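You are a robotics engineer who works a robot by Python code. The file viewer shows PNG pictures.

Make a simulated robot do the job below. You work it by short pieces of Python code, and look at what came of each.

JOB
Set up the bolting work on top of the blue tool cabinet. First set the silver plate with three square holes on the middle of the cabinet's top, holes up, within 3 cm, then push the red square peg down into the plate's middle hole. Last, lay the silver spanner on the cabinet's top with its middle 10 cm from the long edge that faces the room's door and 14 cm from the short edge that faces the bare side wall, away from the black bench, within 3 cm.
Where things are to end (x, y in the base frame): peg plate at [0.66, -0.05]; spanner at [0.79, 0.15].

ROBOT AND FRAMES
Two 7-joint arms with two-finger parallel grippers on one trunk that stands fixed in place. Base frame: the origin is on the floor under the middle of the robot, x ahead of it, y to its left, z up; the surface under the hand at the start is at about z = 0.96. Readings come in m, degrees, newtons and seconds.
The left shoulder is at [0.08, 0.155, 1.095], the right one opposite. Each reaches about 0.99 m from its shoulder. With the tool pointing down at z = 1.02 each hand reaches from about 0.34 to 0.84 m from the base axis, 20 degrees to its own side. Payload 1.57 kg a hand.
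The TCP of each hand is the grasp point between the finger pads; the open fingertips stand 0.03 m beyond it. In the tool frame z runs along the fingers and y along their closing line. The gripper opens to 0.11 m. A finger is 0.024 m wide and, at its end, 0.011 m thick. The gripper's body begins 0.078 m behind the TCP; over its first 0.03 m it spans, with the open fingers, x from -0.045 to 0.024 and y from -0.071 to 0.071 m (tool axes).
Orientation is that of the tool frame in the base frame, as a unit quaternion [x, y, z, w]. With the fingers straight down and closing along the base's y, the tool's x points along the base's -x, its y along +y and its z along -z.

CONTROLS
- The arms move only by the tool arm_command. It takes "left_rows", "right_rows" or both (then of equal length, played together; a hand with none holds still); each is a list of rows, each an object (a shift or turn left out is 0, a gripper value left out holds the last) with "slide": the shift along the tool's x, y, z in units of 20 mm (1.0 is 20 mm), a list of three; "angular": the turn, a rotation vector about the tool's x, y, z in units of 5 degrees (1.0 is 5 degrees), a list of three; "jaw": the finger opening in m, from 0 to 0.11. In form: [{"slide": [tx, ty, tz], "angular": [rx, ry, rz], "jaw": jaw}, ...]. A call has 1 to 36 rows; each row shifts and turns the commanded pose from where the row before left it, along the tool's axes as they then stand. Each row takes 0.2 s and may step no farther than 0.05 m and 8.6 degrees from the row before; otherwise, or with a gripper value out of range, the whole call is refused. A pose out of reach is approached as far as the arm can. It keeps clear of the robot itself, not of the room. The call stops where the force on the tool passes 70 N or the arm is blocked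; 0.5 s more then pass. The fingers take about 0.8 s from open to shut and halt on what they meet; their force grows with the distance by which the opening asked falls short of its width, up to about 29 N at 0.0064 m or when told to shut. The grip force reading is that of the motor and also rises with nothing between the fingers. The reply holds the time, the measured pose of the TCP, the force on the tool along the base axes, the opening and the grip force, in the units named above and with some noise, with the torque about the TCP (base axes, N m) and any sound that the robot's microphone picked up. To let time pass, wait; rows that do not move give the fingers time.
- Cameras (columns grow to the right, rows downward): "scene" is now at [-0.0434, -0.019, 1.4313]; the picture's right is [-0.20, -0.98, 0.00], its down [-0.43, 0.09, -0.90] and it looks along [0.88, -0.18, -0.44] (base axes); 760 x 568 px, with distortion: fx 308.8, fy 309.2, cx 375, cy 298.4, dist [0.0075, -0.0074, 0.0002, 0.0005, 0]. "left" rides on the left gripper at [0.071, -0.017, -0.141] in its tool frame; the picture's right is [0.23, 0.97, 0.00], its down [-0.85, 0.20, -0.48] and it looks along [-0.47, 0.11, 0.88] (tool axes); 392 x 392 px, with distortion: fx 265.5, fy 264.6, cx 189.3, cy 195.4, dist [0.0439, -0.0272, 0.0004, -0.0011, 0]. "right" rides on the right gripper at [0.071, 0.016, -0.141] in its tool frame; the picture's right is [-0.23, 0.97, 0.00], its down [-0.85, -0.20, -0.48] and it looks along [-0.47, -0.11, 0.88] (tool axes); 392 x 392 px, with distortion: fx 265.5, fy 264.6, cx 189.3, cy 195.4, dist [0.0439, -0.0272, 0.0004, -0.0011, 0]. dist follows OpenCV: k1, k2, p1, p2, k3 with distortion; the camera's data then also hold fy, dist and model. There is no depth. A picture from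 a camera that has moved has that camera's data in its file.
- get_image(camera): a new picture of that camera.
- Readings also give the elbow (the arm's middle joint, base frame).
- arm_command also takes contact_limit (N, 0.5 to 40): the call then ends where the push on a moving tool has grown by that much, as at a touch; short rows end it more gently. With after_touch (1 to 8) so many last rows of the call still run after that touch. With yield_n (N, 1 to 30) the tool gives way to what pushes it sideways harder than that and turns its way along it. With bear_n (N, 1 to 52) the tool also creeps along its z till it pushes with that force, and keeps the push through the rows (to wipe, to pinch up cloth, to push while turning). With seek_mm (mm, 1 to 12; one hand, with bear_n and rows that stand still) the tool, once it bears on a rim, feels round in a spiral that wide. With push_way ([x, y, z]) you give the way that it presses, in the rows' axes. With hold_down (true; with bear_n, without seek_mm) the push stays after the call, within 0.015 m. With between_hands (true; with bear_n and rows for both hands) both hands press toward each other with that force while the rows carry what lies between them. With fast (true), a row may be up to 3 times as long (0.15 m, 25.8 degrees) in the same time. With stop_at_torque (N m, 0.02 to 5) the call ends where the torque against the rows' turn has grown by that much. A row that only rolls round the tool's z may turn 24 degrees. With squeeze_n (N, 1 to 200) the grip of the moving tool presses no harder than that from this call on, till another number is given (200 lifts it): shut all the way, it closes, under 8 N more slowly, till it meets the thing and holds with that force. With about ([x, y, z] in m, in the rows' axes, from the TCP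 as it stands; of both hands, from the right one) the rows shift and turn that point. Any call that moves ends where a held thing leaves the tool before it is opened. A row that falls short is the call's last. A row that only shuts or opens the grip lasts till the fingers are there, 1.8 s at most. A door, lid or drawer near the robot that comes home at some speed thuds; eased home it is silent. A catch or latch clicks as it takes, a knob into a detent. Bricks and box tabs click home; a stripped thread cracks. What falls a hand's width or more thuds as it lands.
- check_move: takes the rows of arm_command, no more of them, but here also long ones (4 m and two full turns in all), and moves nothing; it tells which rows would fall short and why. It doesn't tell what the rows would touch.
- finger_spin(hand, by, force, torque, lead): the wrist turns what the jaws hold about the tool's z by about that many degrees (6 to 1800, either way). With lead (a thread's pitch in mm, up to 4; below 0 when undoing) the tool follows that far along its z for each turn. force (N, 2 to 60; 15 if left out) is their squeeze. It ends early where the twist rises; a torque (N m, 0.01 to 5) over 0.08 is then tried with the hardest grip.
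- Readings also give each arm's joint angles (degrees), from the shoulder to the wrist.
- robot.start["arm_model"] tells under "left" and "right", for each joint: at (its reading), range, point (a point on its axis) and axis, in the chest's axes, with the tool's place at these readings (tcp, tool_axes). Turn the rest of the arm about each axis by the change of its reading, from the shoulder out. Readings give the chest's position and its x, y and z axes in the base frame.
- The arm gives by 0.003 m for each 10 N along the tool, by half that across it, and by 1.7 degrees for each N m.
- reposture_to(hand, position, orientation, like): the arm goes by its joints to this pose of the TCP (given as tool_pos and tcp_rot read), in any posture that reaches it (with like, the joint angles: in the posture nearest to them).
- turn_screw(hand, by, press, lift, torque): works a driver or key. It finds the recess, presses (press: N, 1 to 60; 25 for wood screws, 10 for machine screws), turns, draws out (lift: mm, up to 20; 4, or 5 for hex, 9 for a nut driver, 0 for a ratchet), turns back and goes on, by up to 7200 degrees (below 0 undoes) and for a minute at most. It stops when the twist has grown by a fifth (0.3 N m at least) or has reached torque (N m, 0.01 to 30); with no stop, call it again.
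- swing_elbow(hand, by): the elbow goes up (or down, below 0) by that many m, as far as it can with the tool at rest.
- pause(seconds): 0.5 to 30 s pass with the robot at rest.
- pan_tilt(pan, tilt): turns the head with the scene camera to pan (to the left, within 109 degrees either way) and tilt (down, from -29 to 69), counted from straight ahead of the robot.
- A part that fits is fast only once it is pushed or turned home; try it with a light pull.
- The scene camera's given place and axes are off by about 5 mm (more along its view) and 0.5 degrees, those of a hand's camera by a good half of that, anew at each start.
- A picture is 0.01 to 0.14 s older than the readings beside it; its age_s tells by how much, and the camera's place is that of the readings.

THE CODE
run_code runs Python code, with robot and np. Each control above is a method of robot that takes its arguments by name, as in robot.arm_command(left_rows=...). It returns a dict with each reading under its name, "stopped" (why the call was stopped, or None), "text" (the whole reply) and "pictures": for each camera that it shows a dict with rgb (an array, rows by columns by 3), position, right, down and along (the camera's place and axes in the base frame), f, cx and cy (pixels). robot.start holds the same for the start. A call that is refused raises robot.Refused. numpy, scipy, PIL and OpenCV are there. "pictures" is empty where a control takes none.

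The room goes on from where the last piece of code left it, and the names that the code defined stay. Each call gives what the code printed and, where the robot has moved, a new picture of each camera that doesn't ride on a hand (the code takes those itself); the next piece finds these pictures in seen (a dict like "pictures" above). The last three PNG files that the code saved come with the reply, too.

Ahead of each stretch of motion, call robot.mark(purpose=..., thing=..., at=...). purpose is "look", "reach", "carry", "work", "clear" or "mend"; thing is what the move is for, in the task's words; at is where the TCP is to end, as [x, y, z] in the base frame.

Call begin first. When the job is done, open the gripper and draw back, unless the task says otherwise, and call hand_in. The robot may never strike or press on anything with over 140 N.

Request:
begin()

```text
The code runs in /workdir/runs/start0.
clock: 0.0
left_tool_pos: [0.4803, 0.1822, 1.2382]
left_tcp_rot: [0.0, 1.0, 0.0, -0.001]
left_force: [-0.1, -0.4, 1.2]
left_ft_torque: [-0.03, -0.03, -0.01]
left_gripper_width: 0.11
left_grip_force: 0.1
left_joint angles: [-5.8, 1.4, -0.8, 95.7, -9.2, 83.7, 6.1]
left_elbow: [0.1288, 0.2143, 1.4798]
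right_tool_pos: [0.4645, -0.2212, 1.2886]
right_tcp_rot: [0.0, 1.0, -0.001, -0.001]
right_force: [-0.4, -0.3, -1.4]
right_ft_torque: [0.01, -0.01, 0.03]
right_gripper_width: 0.1099
right_grip_force: 0.0
right_joint angles: [-1.6, -0.8, -0.8, 88.9, -9.2, 91.9, 0.4]
right_elbow: [0.1119, -0.2171, 1.4836]
chest position: [0.0831, -0.0005, 1.0942]
chest axes: [[1.0, 0.0004, -0.0024], [-0.0004, 1.0, 0.0001], [0.0024, -0.0001, 1.0]]
head pan, tilt: [-11.5, 26.1]
at 0 s; pictures: scene
```

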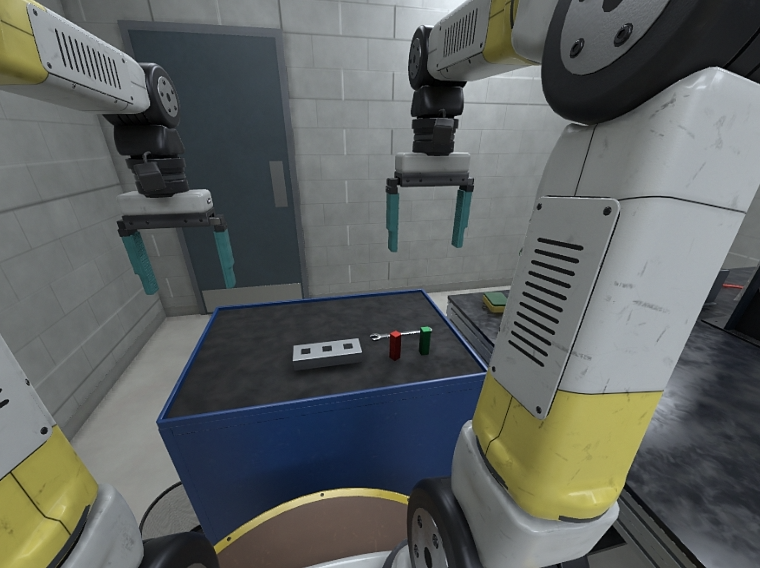

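```python
import cv2, json
from PIL import Image
print(robot.start.keys())
print(robot.start['arm_model'])
pics={}
for c in ['scene','left','right']:
    r=robot.get_image(camera=c)
    p=r['pictures'][c]; pics[c]=p
    print(c,{k:v for k,v in p.items() if k!='rgb'})
    Image.fromarray(p['rgb']).save(f'{c}0.png')
im=Image.fromarray(pics['scene']['rgb']).crop((270,300,470,400)).resize((1400,700),Image.BICUBIC); im.save('zoom.png')
Image.fromarray(pics['left']['rgb']).resize((784,784),Image.BICUBIC).save('l.png')
Image.fromarray(pics['right']['rgb']).resize((784,784),Image.BICUBIC).save('r.png')
```

```text
dict_keys(['stopped', 'text', 'clock', 'left_tool_pos', 'left_tcp_rot', 'left_force', 'left_ft_torque', 'left_gripper_width', 'left_grip_force', 'left_joint angles', 'left_elbow', 'right_tool_pos', 'right_tcp_rot', 'right_force', 'right_ft_torque', 'right_gripper_width', 'right_grip_force', 'right_joint angles', 'right_elbow', 'chest position', 'chest axes', 'head pan, tilt', 'pictures', 'arm_model'])
{'left': {'at': [-5.77, 1.36, -0.76, 95.75, -9.18, 83.71, 6.1], 'range': [[-129.0, 129.0], [-84.0, 118.0], [-147.0, 147.0], [2.0, 147.0], [-164.0, 164.0], [-115.0, 115.0], [-172.0, 172.0]], 'point': [[-0.0022, 0.1312, -0.1478], [-0.0026, 0.1551, 0.0003], [-0.0001, 0.1735, 0.1165], [0.0441, 0.2132, 0.3873], [0.1588, 0.2071, 0.4133], [0.3927, 0.1822, 0.3882], [0.3929, 0.1822, 0.3182]], 'axis': [[-0.0023, 0.1594, 0.9872], [0.1009, 0.9822, -0.1583], [-0.0212, -0.157, -0.9874], [0.0877, 0.9835, -0.1583], [-0.9888, 0.1052, 0.1059], [0.1059, 0.9944, 0.0003], [-0.0037, 0.0, 1.0]], 'slides': [False, False, False, False, False, False, False], 'tcp': [0.3936, 0.1822, 0.1453], 'tool_axes': [[-1.0, -0.0004, -0.0037], [-0.0004, 1.0, -0.0001], [0.0037, 0.0, -1.0]]}, 'right': {'at': [-1.55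, -0.76, -0.8, 88.87, -9.19, 91.91, 0.43], 'range': [[-129.0, 129.0], [-84.0, 118.0], [-147.0, 147.0], [2.0, 147.0], [-164.0, 164.0], [-115.0, 115.0], [-172.0, 172.0]], 'point': [[-0.0022, -0.131, -0.1478], [-0.0026, -0.1549, 0.0003], [-0.0044, -0.1737, 0.1165], [0.0298, -0.2171, 0.3881], [0.1396, -0.2224, 0.4303], [0.376, -0.2206, 0.4391], [0.3762, -0.2206, 0.3691]], 'axis': [[0.0023, 0.1592, -0.9872], [-0.0275, 0.9869, 0.1591], [-0.0157, -0.1596, 0.9871], [-0.0135, 0.9871, 0.1594], [0.9993, 0.0077, 0.0371], [-0.0077, 1.0, -0.0001], [0.0038, -0.0001, -1.0]], 'slides': [False, False, False, False, False, False, False], 'tcp': [0.3769, -0.2206, 0.1961], 'tool_axes': [[-1.0, -0.0003, -0.0038], [-0.0003, 1.0, -0.0001], [0.0038, -0.0001, -1.0]]}}
scene {'position': array([-0.0434, -0.019 ,  1.4313]), 'right': array([-1.982e-01, -9.802e-01,  4.000e-04]), 'down': array([-0.4333,  0.0872, -0.897 ]), 'along': array([ 0.8792, -0.178 , -0.442 ]), 'f': 308.8, 'cx': 375.0, 'cy': 298.4, 'fy': 309.2, 'dist': array([ 0.0075, -0.0074,  0.0002,  0.0005,  0.    ]), 'model': 'radial', 'age_s': 0.044}
left {'position': array([0.4081, 0.1645, 1.3801]), 'right': array([-2.279e-01,  9.737e-01,  7.000e-04]), 'down': array([0.8557, 0.2   , 0.4772]), 'along': array([ 0.4644,  0.1094, -0.8788]), 'f': 265.5, 'cx': 189.3, 'cy': 195.4, 'fy': 264.6, 'dist': array([ 0.0439, -0.0272,  0.0004, -0.0011,  0.    ]), 'model': 'radial', 'age_s': 0.049}
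right {'position': array([ 0.3929, -0.2058,  1.4297]), 'right': array([ 0.226 ,  0.9741, -0.    ]), 'down': array([ 0.8558, -0.1986,  0.4777]), 'along': array([ 0.4653, -0.108 , -0.8785]), 'f': 265.5, 'cx': 189.3, 'cy': 195.4, 'fy': 264.6, 'dist': array([ 0.0439, -0.0272,  0.0004, -0.0011,  0.    ]), 'model': 'radial', 'age_s': 0.052}
at 0 s; pictures: zoom.png, l.png, r.png
```

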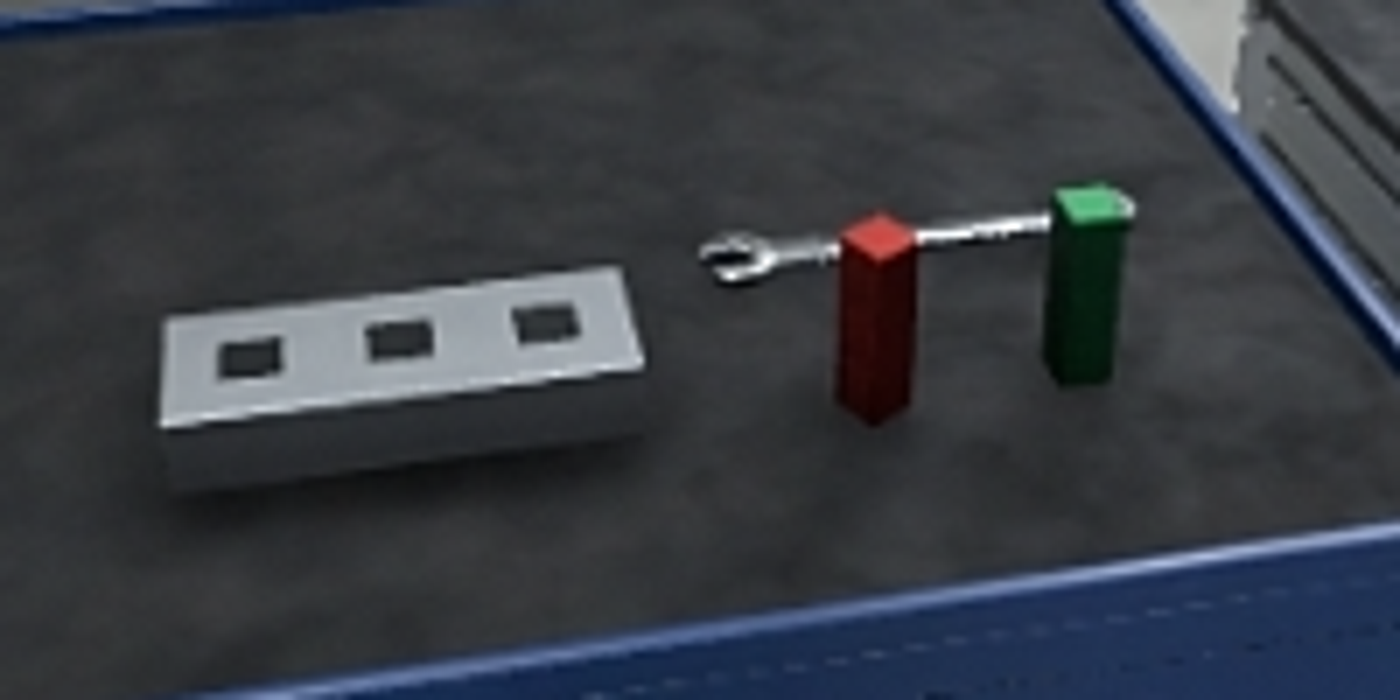

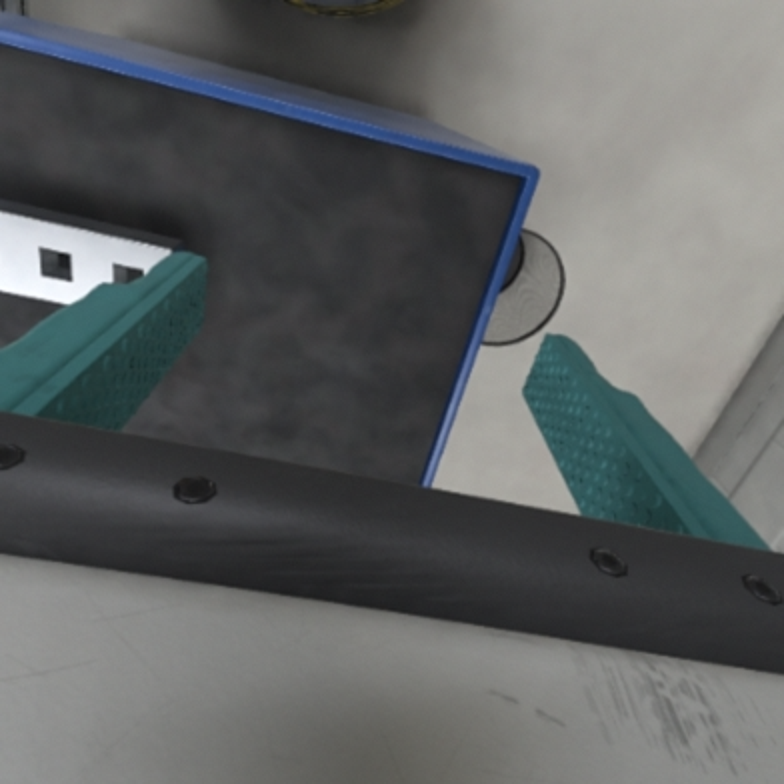

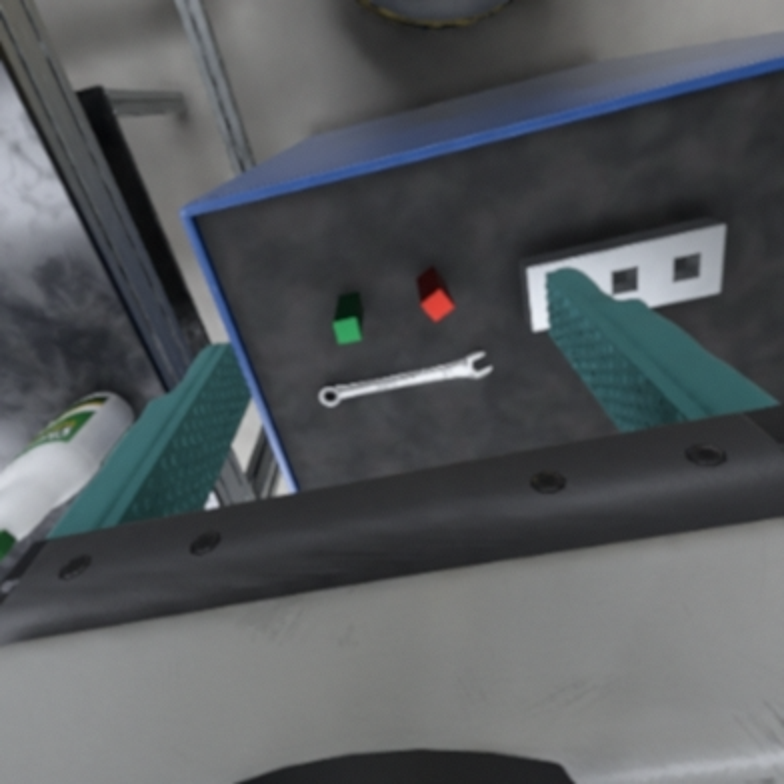

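```python
from scipy.spatial.transform import Rotation as Rot
from scipy.optimize import least_squares
np.set_printoptions(precision=4,suppress=True)
def KD(p): return np.array([[p['f'],0,p['cx']],[0,p.get('fy',p['f']),p['cy']],[0,0,1.]]), np.array(p.get('dist',np.zeros(5)),float)
def RC(p):
    M=np.array([p['right'],p['down'],p['along']],float).T
    U,_,V=np.linalg.svd(M); return U@V
def ray(p,uv):
    K,D=KD(p); n=cv2.undistortPoints(np.array([[uv]],float),K,D)[0,0]
    d=RC(p)@np.array([n[0],n[1],1.]); return np.array(p['position'],float), d/np.linalg.norm(d)
def onz(p,uv,z):
    o,d=ray(p,uv); return o+d*(z-o[2])/d[2]
def proj(p,X):
    K,D=KD(p); X=np.atleast_2d(np.array(X,float)); Xc=(X-np.array(p['position']))@RC(p)
    return cv2.projectPoints(Xc,np.zeros(3),np.zeros(3),K,D)[0][:,0]
def tri(*obs):
    A=np.zeros((3,3));b=np.zeros(3);rs=[]
    for p,uv in obs:
        o,d=ray(p,uv);M=np.eye(3)-np.outer(d,d);A+=M;b+=M@o;rs.append((o,M))
    X=np.linalg.solve(A,b); return X,[round(float(np.linalg.norm(M@(X-o))),4) for o,M in rs]
def crop(p,box,s,name,pts=None,lines=None):
    im=cv2.resize(p['rgb'][box[1]:box[3],box[0]:box[2]],None,fx=s,fy=s,interpolation=cv2.INTER_CUBIC).copy()
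    f=lambda q:(int(round((q[0]-box[0]+.5)*s-.5)),int(round((q[1]-box[1]+.5)*s-.5)))
    if pts is not None:
        for q in pts: cv2.circle(im,f(q),3,(255,255,0),1)
    if lines is not None:
        for L in lines:
            for a,b in zip(L,np.roll(L,-1,0)): cv2.line(im,f(a),f(b),(255,255,0),1)
    Image.fromarray(im).save(name)
S,L0,R0=pics['scene'],pics['left'],pics['right']
sz=lambda u,v:(270+(u+.5)/7-.5,300+(v+.5)/7-.5)
h2=lambda u,v:((u+.5)/2-.5,(v+.5)/2-.5)
print('red top',tri((S,sz(879,237)),(R0,h2(437,304))))
print('green top',tri((S,sz(1090,205)),(R0,h2(347,331))))
print('mid hole',tri((S,sz(399,340)),(R0,h2(625,280)),(L0,h2(56,264))))
print('left hole',tri((S,sz(251,357)),(R0,h2(687,267))))
print('plate nl',tri((S,sz(160,427)),(R0,h2(727,224))))
print('plate fl',tri((S,sz(165,319)),(R0,h2(721,292))))
print('plate nr',tri((S,sz(645,367)),(R0,h2(527,268))))
print('plate fr',tri((S,sz(619,267)),(R0,h2(532,332))))
print('spanner jaw',tri((S,sz(738,257)),(R0,h2(478,365))))
print('cab near left',tri((S,(158,423)),(L0,h2(538,170))))
for uv in [(158,423),(216,307),(423,289),(488,372)]: print(onz(S,uv,0.96))
print(onz(R0,h2(182,211),.96), onz(L0,h2(538,170),.96))
crop(R0,(140,100,380,220),6,'r.png')
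```

```text
red top (array([ 0.5357, -0.1886,  1.044 ]), [0.0051, 0.0051])
green top (array([ 0.5401, -0.2617,  1.0456]), [0.0037, 0.0037])
mid hole (array([ 0.5625, -0.0331,  1.0041]), [0.0076, 0.0065, 0.0034])
left hole (array([0.5685, 0.0172, 0.9996]), [0.0066, 0.0066])
plate nl (array([0.541 , 0.0469, 0.9964]), [0.0059, 0.0059])
plate fl (array([0.5975, 0.0463, 0.9986]), [0.0068, 0.0068])
plate nr (array([ 0.5382, -0.1104,  1.0006]), [0.0053, 0.0053])
plate fr (array([ 0.5953, -0.1111,  1.0024]), [0.0062, 0.0062])
spanner jaw (array([ 0.6267, -0.1597,  0.981 ]), [0.0052, 0.0052])
cab near left (array([0.4229, 0.2809, 0.9876]), [0.0013, 0.0013])
[0.4518 0.301  0.96  ]
[0.9345 0.3127 0.96  ]
[ 0.9358 -0.3974  0.96  ]
[ 0.4631 -0.3898  0.96  ]
[ 0.4351 -0.3859  0.96  ] [0.4244 0.2877 0.96  ]
at 0 s; pictures: r.png
```

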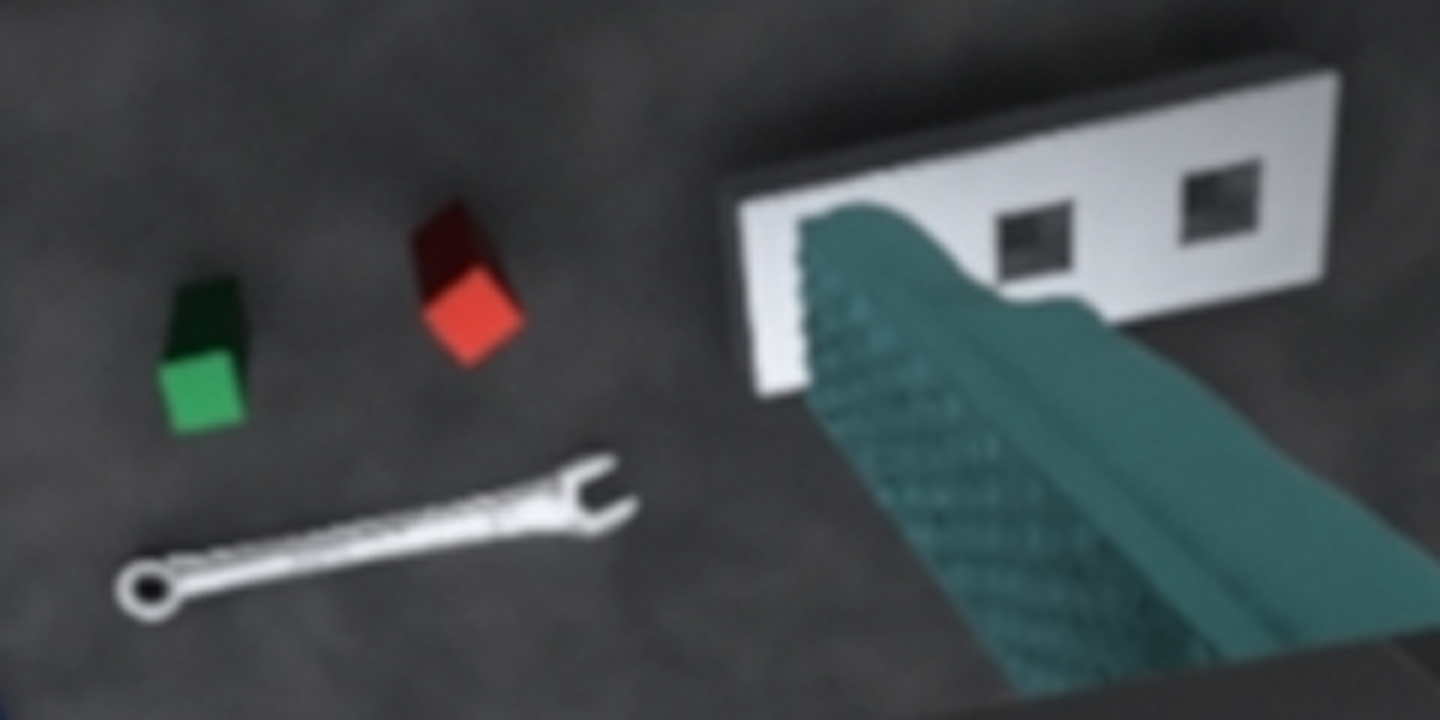

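```python
print('mid hole LR',tri((R0,h2(625,280)),(L0,h2(56,264))))
def avgpic(c,n=6):
    ps=[robot.get_image(camera=c)['pictures'][c] for _ in range(n)]
    p=dict(ps[0]); p['rgb']=np.mean([q['rgb'].astype(float) for q in ps],0).round().astype(np.uint8)
    for k in ['position','right','down','along']: p[k]=np.mean([q[k] for q in ps],0)
    return p
S=avgpic('scene');L0=avgpic('left');R0=avgpic('right')
crop(L0,(0,80,120,170),10,'l.png')
crop(S,(100,180,500,310),4,'s1.png')
crop(S,(140,270,520,440),4,'s2.png')
print(robot.get_image(camera='left')['text'])
```

```text
mid hole LR (array([ 0.5638, -0.0373,  0.9967]), [0.0018, 0.0018])
taken
at 0 s; pictures: l.png, s1.png, s2.png
```

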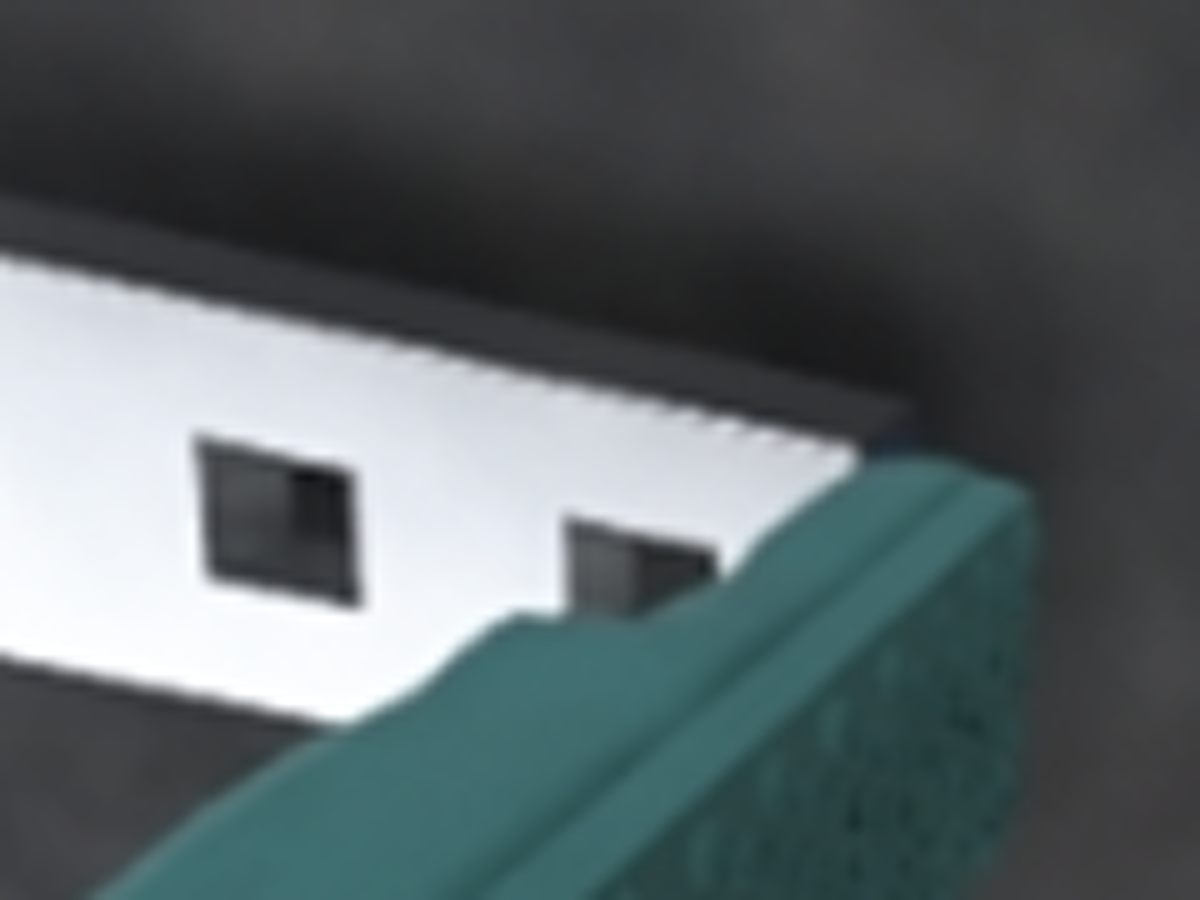

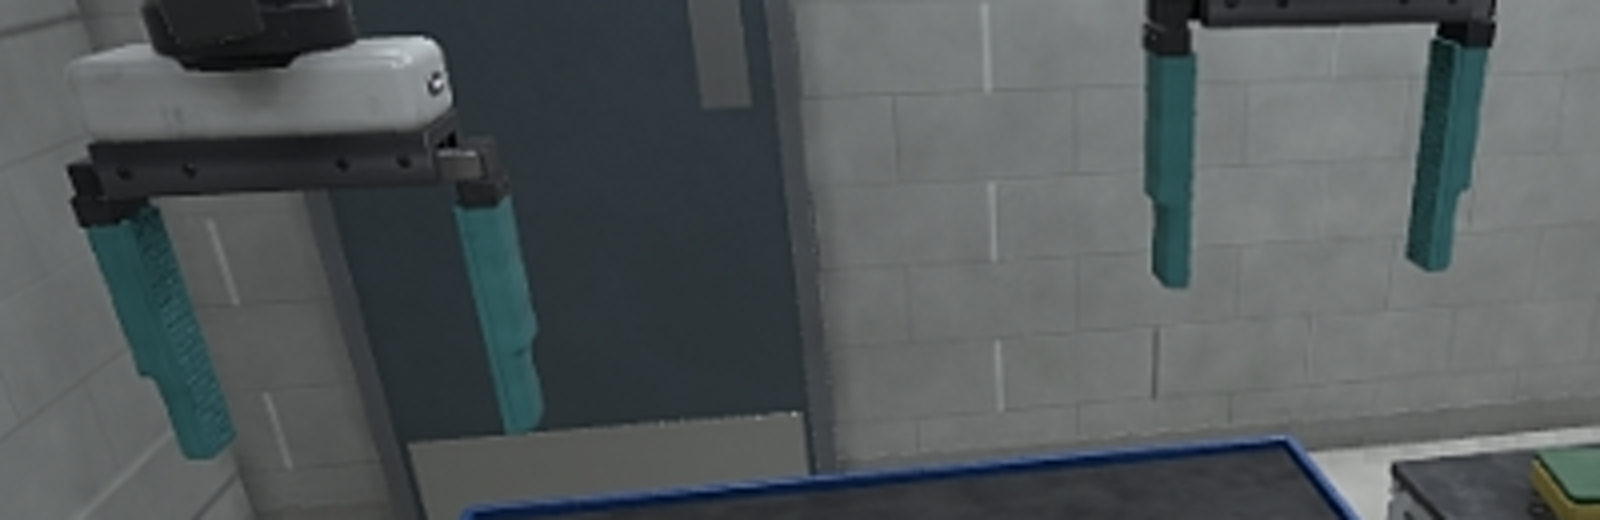

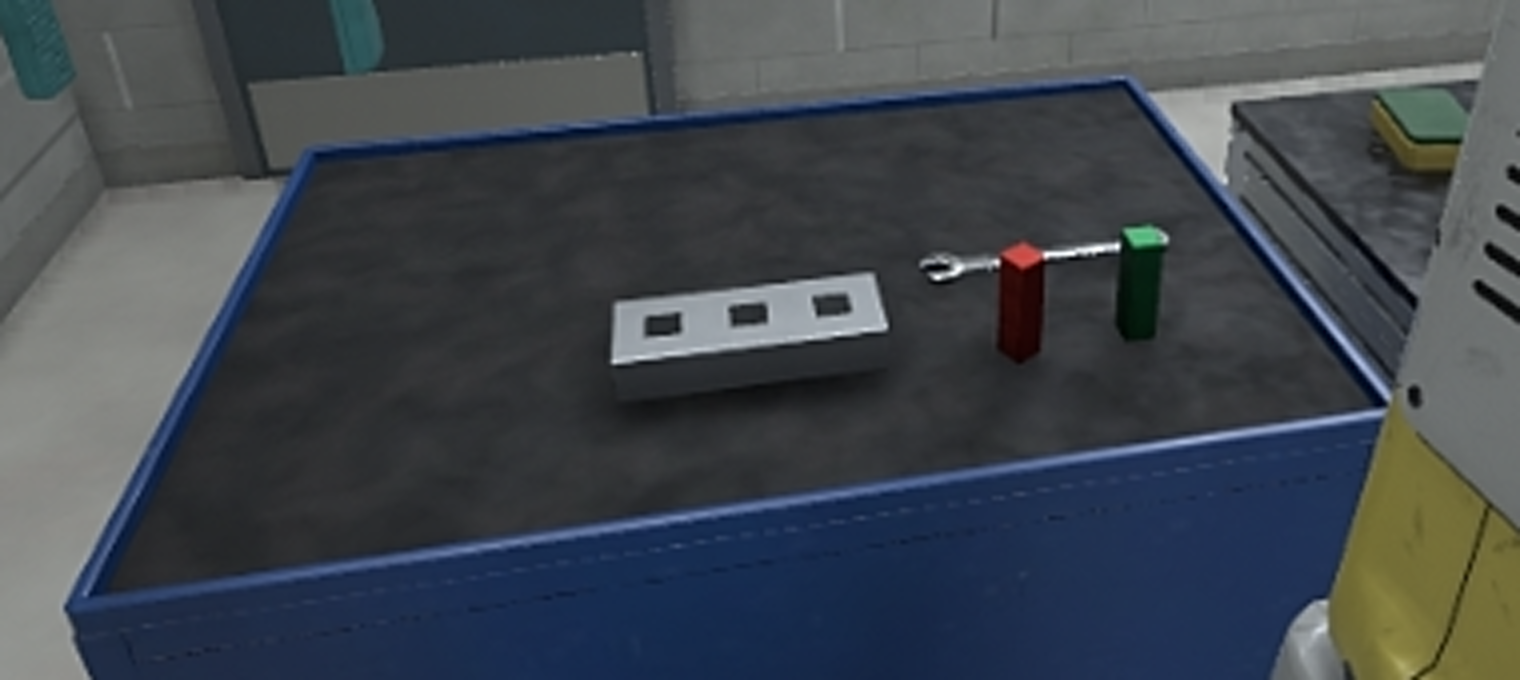

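```python
def corr(p,c):
    q=dict(p); R=RC(p); q['position']=np.array(p['position'])+R@c[:3]
    R2=R@Rot.from_rotvec(c[3:]).as_matrix(); q['right'],q['down'],q['along']=R2.T; return q
def Z(x0,y0,s): return lambda u,v:np.array([x0+(u+.5)/s-.5,y0+(v+.5)/s-.5])
zl=Z(0,80,10); zr=Z(140,100,6); zs=Z(270,300,7); zs1=Z(100,180,4); zs2=Z(140,270,4); zh=Z(0,0,2)
def rz(a): return Rot.from_euler('z',a,degrees=True).as_matrix()
names=['px','py','pyaw','pl','pw','ptop','hs','hd','zt','rx','ry','ryaw','rs','rtop','cx','cy','cyaw','cl','cw','cz']
x0=np.array([.565,-.035,0,.16,.058,.995,.02,.05,.96,.535,-.19,35,.02,1.04,.66,-.05,0,.68,.46,.975])
def model(x):
    g=dict(zip(names,x[18:])); cs,cl,cr=corr(S,x[:6]),corr(L0,x[6:12]),corr(R0,x[12:18])
    P=lambda a,b,z=None:np.array([g['px'],g['py'],g['ptop'] if z is None else z])+rz(g['pyaw'])@np.array([a,b,0])
    Rr=lambda a,b,z:np.array([g['rx'],g['ry'],z])+rz(g['ryaw'])@np.array([a,b,0])*g['rs']/2
    C=lambda a,b:np.array([g['cx'],g['cy'],g['cz']])+rz(g['cyaw'])@np.array([a*g['cw']/2,b*g['cl']/2,0])
    w,l,h,d=g['pw']/2,g['pl']/2,g['hs']/2,g['hd']
    o=[(cs,P(-w,l),zs(160,427)),(cs,P(w,l),zs(165,319)),(cs,P(-w,-l),zs(645,367)),(cs,P(w,-l),zs(619,267)),
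       (cs,P(0,0),zs(399,340)),(cs,P(0,d),zs(251,357)),(cs,P(0,-d),zs(546,323)),(cs,P(-w,l,g['zt']),zs(173,497)),
       (cr,P(-w,l),zr(1339,70)),(cr,P(w,l),zr(1322,277)),(cr,P(-w,-l),zr(738,205)),(cr,P(w,-l),zr(759,398)),
       (cr,P(-h,-h),zr(996,214)),(cr,P(-h,h),zr(1074,199)),(cr,P(h,h),zr(1073,269)),(cr,P(h,-h),zr(998,284)),(cr,P(0,d),zr(1221,202)),
       (cl,P(-h,-h),zl(194,434)),(cl,P(-h,h),zl(357,470)),(cl,P(h,h),zl(364,608)),(cl,P(h,-h),zl(207,578)),(cl,P(-w,l),zl(863,447)),(cl,P(-w,l,g['zt']),zl(912,400)),(cl,P(-h,d-h),zl(563,514)),
       (cr,Rr(-1,1,g['rtop']),zr(480,263)),(cr,Rr(1,1,g['rtop']),zr(526,321)),(cr,Rr(1,-1,g['rtop']),zr(469,368)),(cr,Rr(-1,-1,g['rtop']),zr(422,312)),(cr,Rr(-1,1,g['zt']),zr(458,197)),
       (cs,Rr(0,0,g['rtop']),zs(879,237)),(cs,Rr(-1,1,g['zt']),zs(874,428)),
       (cs,C(-1,1),zs2(67,607)),(cs,C(1,1),zs2(308,149)),(cs,C(1,-1),zs2(1131,76)),(cl,C(-1,1),zh(540,169)),(cr,C(-1,-1),zh(181,210))]
    r=[(proj(c,X)[0]-uv)/.5 for c,X,uv in o]
    lt=np.array(robot.start['left_tool_pos']);rt=np.array(robot.start['right_tool_pos'])
    for X,uv in [(lt+[0,.0605,-.03],zs1(208,450)),(lt+[0,-.0605,-.03],zs1(524,424)),(rt+[0,.0605,-.03],zs1(1172,282)),(rt+[0,-.0605,-.03],zs1(1428,264))]:
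        r.append((proj(cs,X)[0]-uv)/1.0)
    sig=np.r_[[.005,.005,.008],[np.radians(.5)]*3,[.003,.003,.004],[np.radians(.3)]*3,[.003,.003,.004],[np.radians(.3)]*3]
    return np.r_[np.ravel(r),x[:18]/sig]
sol=least_squares(model,np.r_[np.zeros(18),x0],x_scale='jac')
cov=np.linalg.inv(sol.jac.T@sol.jac)
for n,v,s in zip(names,sol.x[18:],np.sqrt(np.diag(cov))[18:]): print(n,round(v,4),round(s,4))
print(sol.x[:18].reshape(3,6)); print(sol.fun.round(1))
cS,cL,cR=sol.x[:6],sol.x[6:12],sol.x[12:18]
g=dict(zip(names,sol.x[18:]))
for uv in [(116,595),(151,589),(630,478),(590,492),(375,540)]: print(onz(corr(R0,cR),zr(*uv),g['zt']+.004))
print(onz(corr(R0,cR),zr(202,391),g['rtop']))
```

```text
px 0.5637 0.0036
py -0.0338 0.0011
pyaw 0.1833 0.285
pl 0.1563 0.0012
pw 0.0589 0.0009
ptop 0.9956 0.0031
hs 0.0209 0.0004
hd 0.0492 0.0006
zt 0.968 0.0034
rx 0.5352 0.0034
ry -0.1909 0.0017
ryaw 28.186 1.5149
rs 0.0197 0.0006
rtop 1.0349 0.0031
cx 0.6496 0.0044
cy -0.0479 0.0016
cyaw 0.1292 0.1876
cl 0.6619 0.0049
cw 0.4436 0.0045
cz 0.9782 0.0035
[[ 0.0058  0.0025  0.0029 -0.009   0.0018  0.0012]
 [-0.0005  0.      0.0068 -0.0024  0.0004  0.0025]
 [ 0.0004 -0.0009 -0.0053  0.0027  0.0009 -0.0002]]
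[ 0.1 -0.4  0.2  0.1  0.3 -0.6 -0.2 -0.1  0.8  0.5  0.5  0.8  0.4  0.4
 -0.7 -0.8  0.1 -0.6  0.5  0.5  1.   0.1  0.6  0.  -0.4  0.3 -0.3 -0.5
  0.1  0.  -0.5  0.6 -0.5 -0.2  0.4 -0.1 -0.5 -0.4 -0.4  0.3  0.1 -0.2
 -1.2 -0.1  1.6  0.3  0.5 -0.   0.2  0.6  0.4 -0.4 -0.4 -0.4 -0.3  0.4
 -0.1 -0.4  0.1  0.2 -0.5 -0.2 -0.4 -0.1 -0.2  0.3 -0.4 -0.1 -0.4  0.1
 -0.2 -0.2  0.4 -0.2 -0.4  0.2  0.1  0.   0.2  0.4  1.2  0.5  0.4 -1.
  0.2  0.1 -0.2  0.   1.7 -0.4  0.1  0.5  0.1 -0.3 -1.3  0.5  0.2 -0. ]
[ 0.6267 -0.3212  0.972 ]
[ 0.6271 -0.3093  0.972 ]
[ 0.6225 -0.1497  0.972 ]
[ 0.6245 -0.1628  0.972 ]
[ 0.6259 -0.2334  0.972 ]
[ 0.5393 -0.2655  1.0349]
at 0 s; pictures: none, as the robot has not moved
```

```python
from scipy.spatial.transform import Slerp
from scipy.special import comb
DOWN=Rot.from_quat([0,1,0,0])
def ori(yaw): return Rot.from_euler('z',yaw,degrees=True)*DOWN
last=robot.start
def pose(h,r=None):
    r=r or last; return np.array(r[h+'_tool_pos'],float),Rot.from_quat(r[h+'_tcp_rot'])
def to_rows(p0,Q0,ps,Qs,jaws=None):
    rows=[];p,Q=p0,Q0
    for i,(p1,Q1) in enumerate(zip(ps,Qs)):
        row={'slide':(Q.inv().apply(p1-p)/.02).tolist(),'angular':(np.degrees((Q.inv()*Q1).as_rotvec())/5).tolist()}
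        if jaws is not None and jaws[i] is not None: row['jaw']=float(jaws[i])
        rows.append(row);p,Q=p1,Q1
    return rows
def ease(n,a=.3):
    t=np.linspace(0,1,1001); v=np.minimum(1,np.minimum(t,1-t)/a); v=np.sin(v*np.pi/2)+.05
    s=np.r_[0,np.cumsum((v[1:]+v[:-1])/2)]; s/=s[-1]; return np.interp(np.arange(1,n+1)/n,t,s)
def path(p0,Q0,ctrl,Q1,n,rot=(0,1)):
    P=np.array([p0]+[np.array(c,float) for c in ctrl]); k=len(P)-1; t=np.linspace(0,1,600)
    B=sum(comb(k,i)*((1-t)**(k-i)*t**i)[:,None]*P[i] for i in range(k+1))
    Ls=np.r_[0,np.cumsum(np.linalg.norm(np.diff(B,axis=0),axis=1))]; s=ease(n)
    ps=np.array([np.interp(s*Ls[-1],Ls,B[:,j]) for j in range(3)]).T
    u=np.clip((s-rot[0])/(rot[1]-rot[0]),0,1); sl=Slerp([0,1],Rot.concatenate([Q0,Q1]))
    return ps,[sl(x) for x in u]
def plan(h,ctrl,Q1,n,jaw=None,jaw_at=0,rot=(0,1),start=None,show=False):
    p0,Q0=start or pose(h); ps,Qs=path(p0,Q0,ctrl,Q1,n,rot)
    jaws=[jaw if i==jaw_at else None for i in range(n)]
    rows=to_rows(p0,Q0,ps,Qs,jaws)
    print('max step',round(max(np.linalg.norm(r['slide']) for r in rows)*.02,4),'max turn',round(max(np.linalg.norm(r['angular']) for r in rows)*5,2))
    if show: print(ps)
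    return rows
def report(r,hs=('right',)):
    print('t',r.get('clock'),'stopped',r['stopped'])
    for h in hs:
        p,Q=pose(h,r); print(h,p,'ypr',(Q*DOWN.inv()).as_euler('ZYX',degrees=True).round(2),'F',r[h+'_force'],'T',r[h+'_ft_torque'],'w',r[h+'_gripper_width'],'g',r[h+'_grip_force'],'q',r[h+'_joint angles'],'elbow',r[h+'_elbow'])
    for k in r:
        if k not in robot.start: print(k,r[k])
def go(**kw):
    global last
    last=robot.arm_command(**kw); report(last,[h for h in ('left','right') if h+'_rows' in kw]); return last
rows=plan('right',[[.564,-.034,1.2],[.564,-.034,1.07]],ori(90),17,jaw=.09,jaw_at=4,show=True)
print(robot.check_move(right_rows=rows)['text'])
def chk(h,wps):
    p0,Q0=pose(h); return robot.check_move(**{h+'_rows':to_rows(p0,Q0,[np.array(w[0]) for w in wps],[w[1] for w in wps])})['text']
print(chk('right',[([.564,-.034,1.07],ori(90)),([.564,-.034,1.0],ori(90)),([.66,-.05,1.0],ori(90)),([.66,-.05,1.1],ori(90)),([.535,-.191,1.1],ori(118)),([.535,-.191,1.03],ori(118)),([.66,-.05,1.1],ori(90))]))
print(chk('right',[([.626,-.235,1.0],ori(90)),([.79,.15,1.1],ori(90)),([.79,.15,1.0],ori(90))]))
for y in (90,-90): print(chk('left',[([.79,.15,1.1],ori(y)),([.79,.15,0.995],ori(y))]))
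```

```text
max step 0.024 max turn 6.68
[[ 0.4665 -0.2174  1.2868]
 [ 0.4714 -0.2083  1.2823]
 [ 0.4786 -0.1946  1.2753]
 [ 0.4876 -0.1778  1.2661]
 [ 0.4973 -0.1595  1.2551]
 [ 0.507  -0.1412  1.243 ]
 [ 0.5164 -0.1235  1.23  ]
 [ 0.5255 -0.1065  1.2157]
 [ 0.534  -0.0904  1.2002]
 [ 0.542  -0.0755  1.1832]
 [ 0.549  -0.0621  1.1646]
 [ 0.555  -0.0509  1.1443]
 [ 0.5596 -0.0423  1.1229]
 [ 0.5624 -0.0371  1.1026]
 [ 0.5636 -0.0347  1.0859]
 [ 0.564  -0.0341  1.0746]
 [ 0.564  -0.034   1.07  ]]
every row is in reach
every row is in reach
right hand would fall short: row 2, 3 (row 2: the arm is stretched; short by 0.09 m and 0.0 degrees; no clear posture reaches the last pose from here; it does with the tool turned by [0.0, -30.0, 0.0] degrees about the base axes)
left hand would fall short: row 1 (row 1: the arm is stretched; short by 0.008 m and 2.0 degrees; another posture of the arm reaches the last pose)
left hand would fall short: row 1 (row 1: the arm is stretched; short by 0.008 m and 2.0 degrees; another posture of the arm reaches the last pose)
at 0 s; pictures: scene
```

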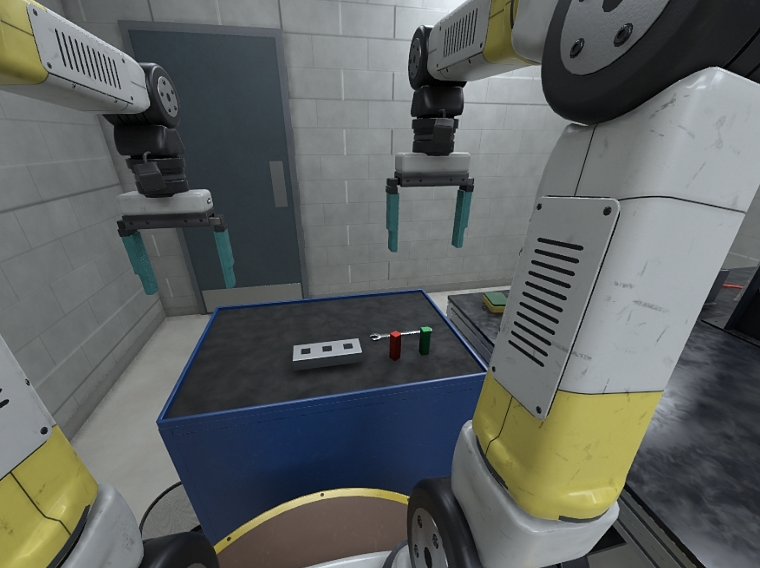

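```python
robot.mark(purpose='reach',thing='silver plate with three square holes',at=[.564,-.034,1.002])
go(right_rows=rows)
print(last['text'])
R1=avgpic('right'); S1=avgpic('scene'); st1=last
print({k:v for k,v in R1.items() if k!='rgb'})
crop(R1,(0,0,392,392),3,'r.png')
```

```text
t 4.4 stopped None
right [ 0.5626 -0.0327  1.0711] ypr [90.    0.08  0.08] F [0.2, -0.2, 0.4] T [0.03, 0.0, 0.06] w 0.0902 g 0.1 q [-6.8, 23.2, 14.7, 98.8, -16.2, 62.9, -61.5] elbow [0.2668, -0.1789, 1.4408]
right joints allow a turn about the tool's z of [300.0, -150.0]
clock: 4.4
left_tool_pos: [0.4805, 0.1821, 1.2381]
left_tcp_rot: [0.0, 1.0, 0.0, -0.001]
left_force: [-0.2, 0.9, -0.3]
left_ft_torque: [0.0, 0.03, -0.01]
left_gripper_width: 0.11
left_grip_force: 0.1
left_joint angles: [-5.8, 1.3, -0.7, 95.8, -9.2, 83.8, 6.2]
left_elbow: [0.1271, 0.2124, 1.4812]
right_tool_pos: [0.5626, -0.0327, 1.0711]
right_tcp_rot: [0.707, -0.707, 0.0, 0.001]
right_force: [0.2, -0.2, 0.4]
right_ft_torque: [0.03, 0.0, 0.06]
right_gripper_width: 0.0902
right_grip_force: 0.1
right_joint angles: [-6.8, 23.2, 14.7, 98.8, -16.2, 62.9, -61.5]
right_elbow: [0.2668, -0.1789, 1.4408]
right joints allow a turn about the tool's z of: [300.0, -150.0]
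chest position: [0.0836, -0.0002, 1.0942]
chest axes: [[1.0, 0.0, -0.0028], [0.0, 1.0, -0.0003], [0.0028, 0.0003, 1.0]]
head pan, tilt: [-11.5, 26.1]
{'position': array([ 0.5465, -0.1055,  1.2121]), 'right': array([-0.9735,  0.2286,  0.0028]), 'down': array([0.2025, 0.8558, 0.476 ]), 'along': array([ 0.1064,  0.464 , -0.8795]), 'f': 265.5, 'cx': 189.3, 'cy': 195.4, 'fy': 264.6, 'dist': array([ 0.0439, -0.0272,  0.0004, -0.0011,  0.    ]), 'model': 'radial', 'age_s': 0.039}
at 4 s; pictures: scene, r.png
```

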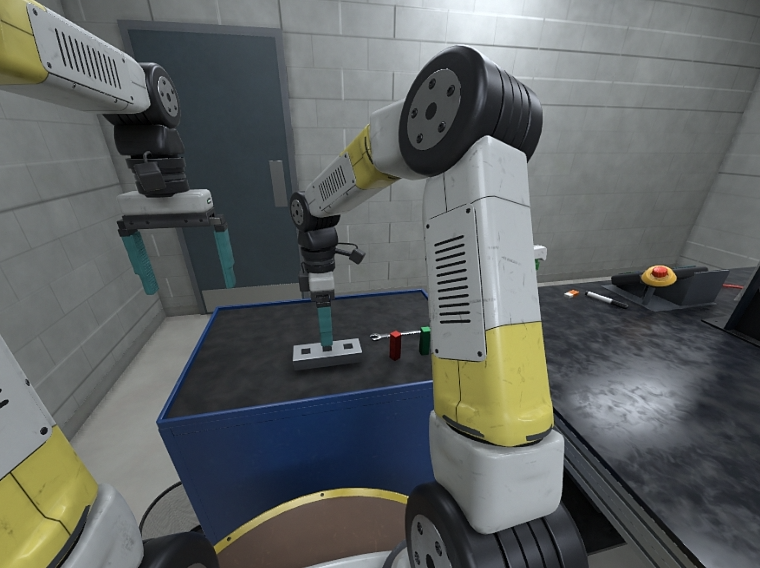

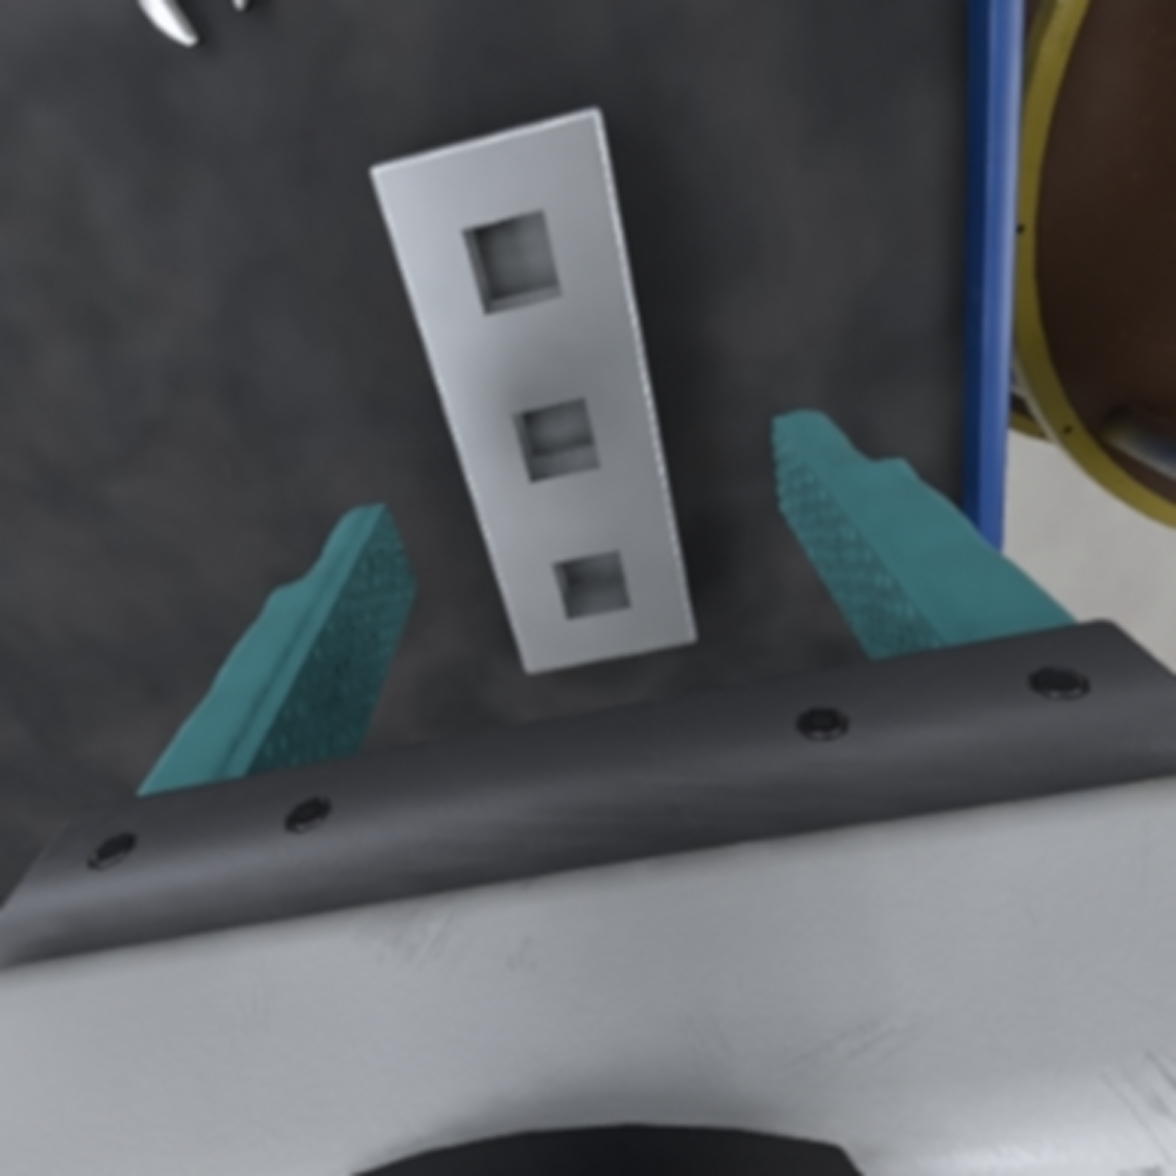

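```python
z3=Z(0,0,3)
def plate_obs(cam,P,g,pts):
    w,l,h,d=g['pw']/2,g['pl']/2,g['hs']/2,g['hd']
    M=[(w,-l),(-w,-l),(-w,l),(w,l)]
    for k in (-d,0,d): M+=[(h,k-h),(-h,k-h),(-h,k+h),(h,k+h)]
    return [(proj(cam,P(*m))[0]-uv)/.5 for m,uv in zip(M,pts) if uv is not None]
pts1=[z3(*q) for q in [(369,168),(599,106),(698,640),(526,674),(462,229),(545,209),(563,295),(485,315),(513,412),(586,397),(600,467),(530,482),(553,562),(620,549),(631,606),(567,619)]]
def model2(x):
    g=dict(zip(names,x[18:])); cr=corr(R1,x[12:18])
    P=lambda a,b:np.array([g['px'],g['py'],g['ptop']])+rz(g['pyaw'])@np.array([a,b,0])
    return np.r_[model(x),np.ravel(plate_obs(cr,P,g,pts1))]
sol=least_squares(model2,sol.x,x_scale='jac')
cov=np.linalg.inv(sol.jac.T@sol.jac)
for n,v,s in zip(names,sol.x[18:],np.sqrt(np.diag(cov))[18:]): print(n,round(v,4),round(s,4))
print(sol.x[:18].reshape(3,6)); print(sol.fun.round(1))
cS,cL,cR=sol.x[:6],sol.x[6:12],sol.x[12:18]
g=dict(zip(names,sol.x[18:]))
p,Q=pose('right')
tips=[p+Q.apply([a*.012,b*.0451,.03]) for a in (-1,1) for b in (-1,1)]
crop(R1,(90,110,330,230),6,'r.png',pts=proj(corr(R1,cR),tips))
```

```text
px 0.5683 0.001
py -0.0353 0.0007
pyaw 0.0498 0.223
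pl 0.158 0.0009
pw 0.0594 0.0005
ptop 0.9911 0.0019
hs 0.0216 0.0002
hd 0.0497 0.0003
zt 0.9629 0.0021
rx 0.5402 0.0011
ry -0.1946 0.0008
ryaw 28.4571 1.5092
rs 0.0201 0.0006
rtop 1.0306 0.0022
cx 0.6563 0.0024
cy -0.0505 0.0011
cyaw 0.1602 0.184
cl 0.6716 0.0028
cw 0.4498 0.0037
cz 0.9728 0.0025
[[ 0.0055  0.0027  0.0007 -0.0092  0.0045 -0.0002]
 [-0.0004  0.0017  0.0084 -0.0048 -0.      0.003 ]
 [-0.0021  0.0033 -0.0059  0.0023 -0.0005 -0.0042]]
[ 0.2 -0.5  0.3  0.   0.3 -0.4 -0.1  0.1  0.9  0.6  0.6  0.7  0.5  0.5
 -0.6 -0.7 -0.   0.2  0.   0.8  1.5 -0.5  0.6 -0.8 -0.6 -0.1  0.  -0.9
  0.2  0.2 -0.8  0.7 -0.7  0.1  0.1 -0.5 -0.1 -0.6 -0.   0.7 -0.2  0.
 -1.1  0.2  1.8  0.4  0.2 -0.3  0.2  0.6  0.4 -0.4 -0.3 -0.4 -0.3  0.5
  0.2 -0.3  0.4  0.2 -0.3 -0.2 -0.2  0.1 -0.6 -0.1 -0.2 -0.1 -0.6  0.2
 -0.2 -0.3  0.3 -0.6 -0.6 -0.1 -0.5  0.1 -0.8  0.6  1.1  0.5  0.1 -1.1
  0.5 -0.  -0.1  0.6  2.1 -0.9 -0.   0.6 -0.7  1.1 -1.5  0.4 -0.1 -0.8
 -0.5  0.2  0.7  0.  -0.2  1.   0.6  0.3  0.2  0.2 -1.3 -0.2 -0.4  0.3
  0.3 -0.5 -0.4  0.8 -0.6 -0.3  0.4 -0.5  0.6 -0.3 -0.1  0.2 -0.6 -0.3
  0.7  0.   0.8 -0.1]
at 4 s; pictures: r.png
```

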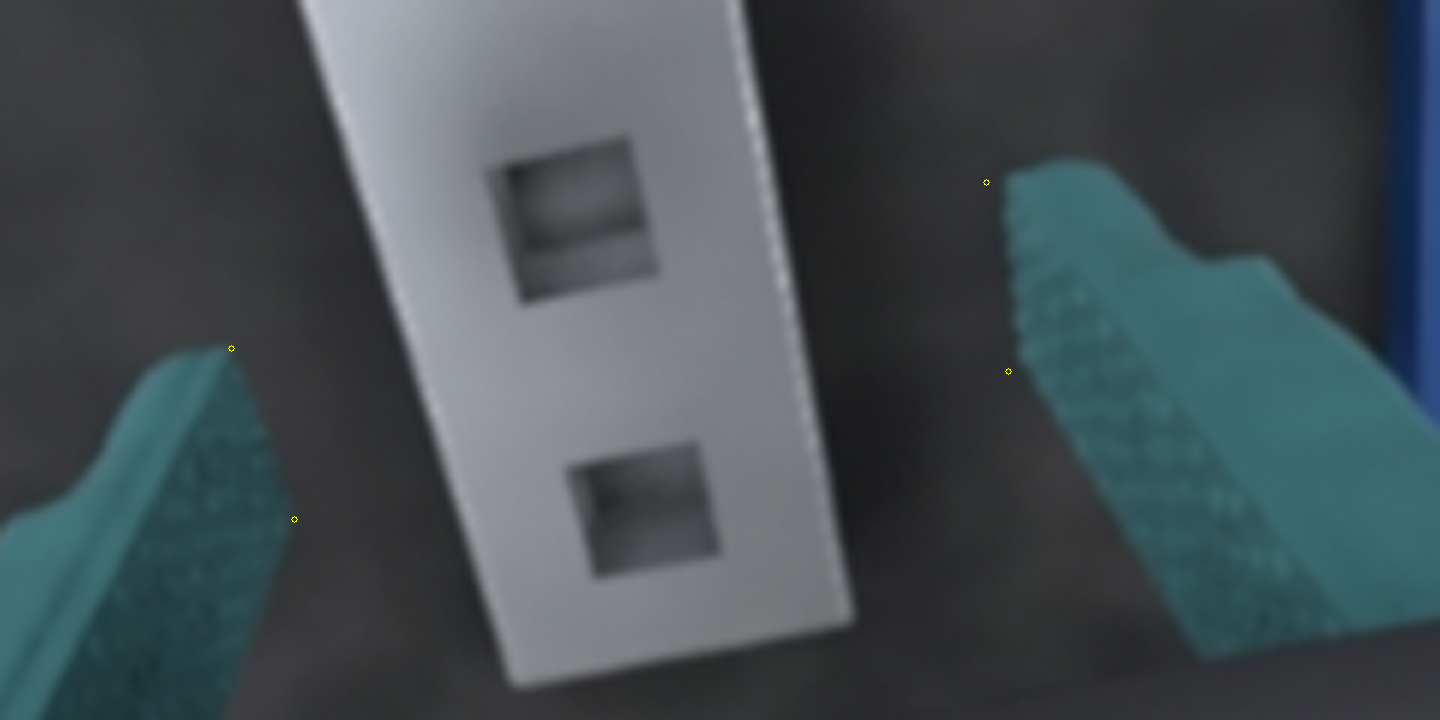

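```python
robot.mark(purpose='reach',thing='silver plate with three square holes',at=[.5685,-.0353,.998])
rows=plan('right',[[.5685,-.0353,1.04],[.5685,-.0353,.998]],ori(90),6)
go(right_rows=rows+[{'jaw':0.0}])
R2=avgpic('right'); st2=last
crop(R2,(0,0,392,392),3,'r.png')
```

```text
max step 0.0155 max turn 0.02
t 7.3 stopped stopped in row 7 (right hand): the force on the tool passed its limit at 127 N (the readings are from after the stop); the commanded pose is now the measured one
right [ 0.5706 -0.0349  1.0205] ypr [89.68 -0.01 -1.78] F [2.2, -0.5, 4.5] T [0.07, -0.09, -0.01] w 0.0039 g 0.0 q [-6.7, 26.3, 13.3, 103.0, -18.9, 53.9, -59.5] elbow [0.2855, -0.175, 1.4301]
right joints allow a turn about the tool's z of [300.0, -150.0]
stops so far 1, the hardest at 127 N
stopped in row 7 (right hand) the force on the tool passed its limit at 127 N (the readings are from after the stop); the commanded pose is now the measured one
at 7 s; hardest force stop 127 N; pictures: scene, r.png
```

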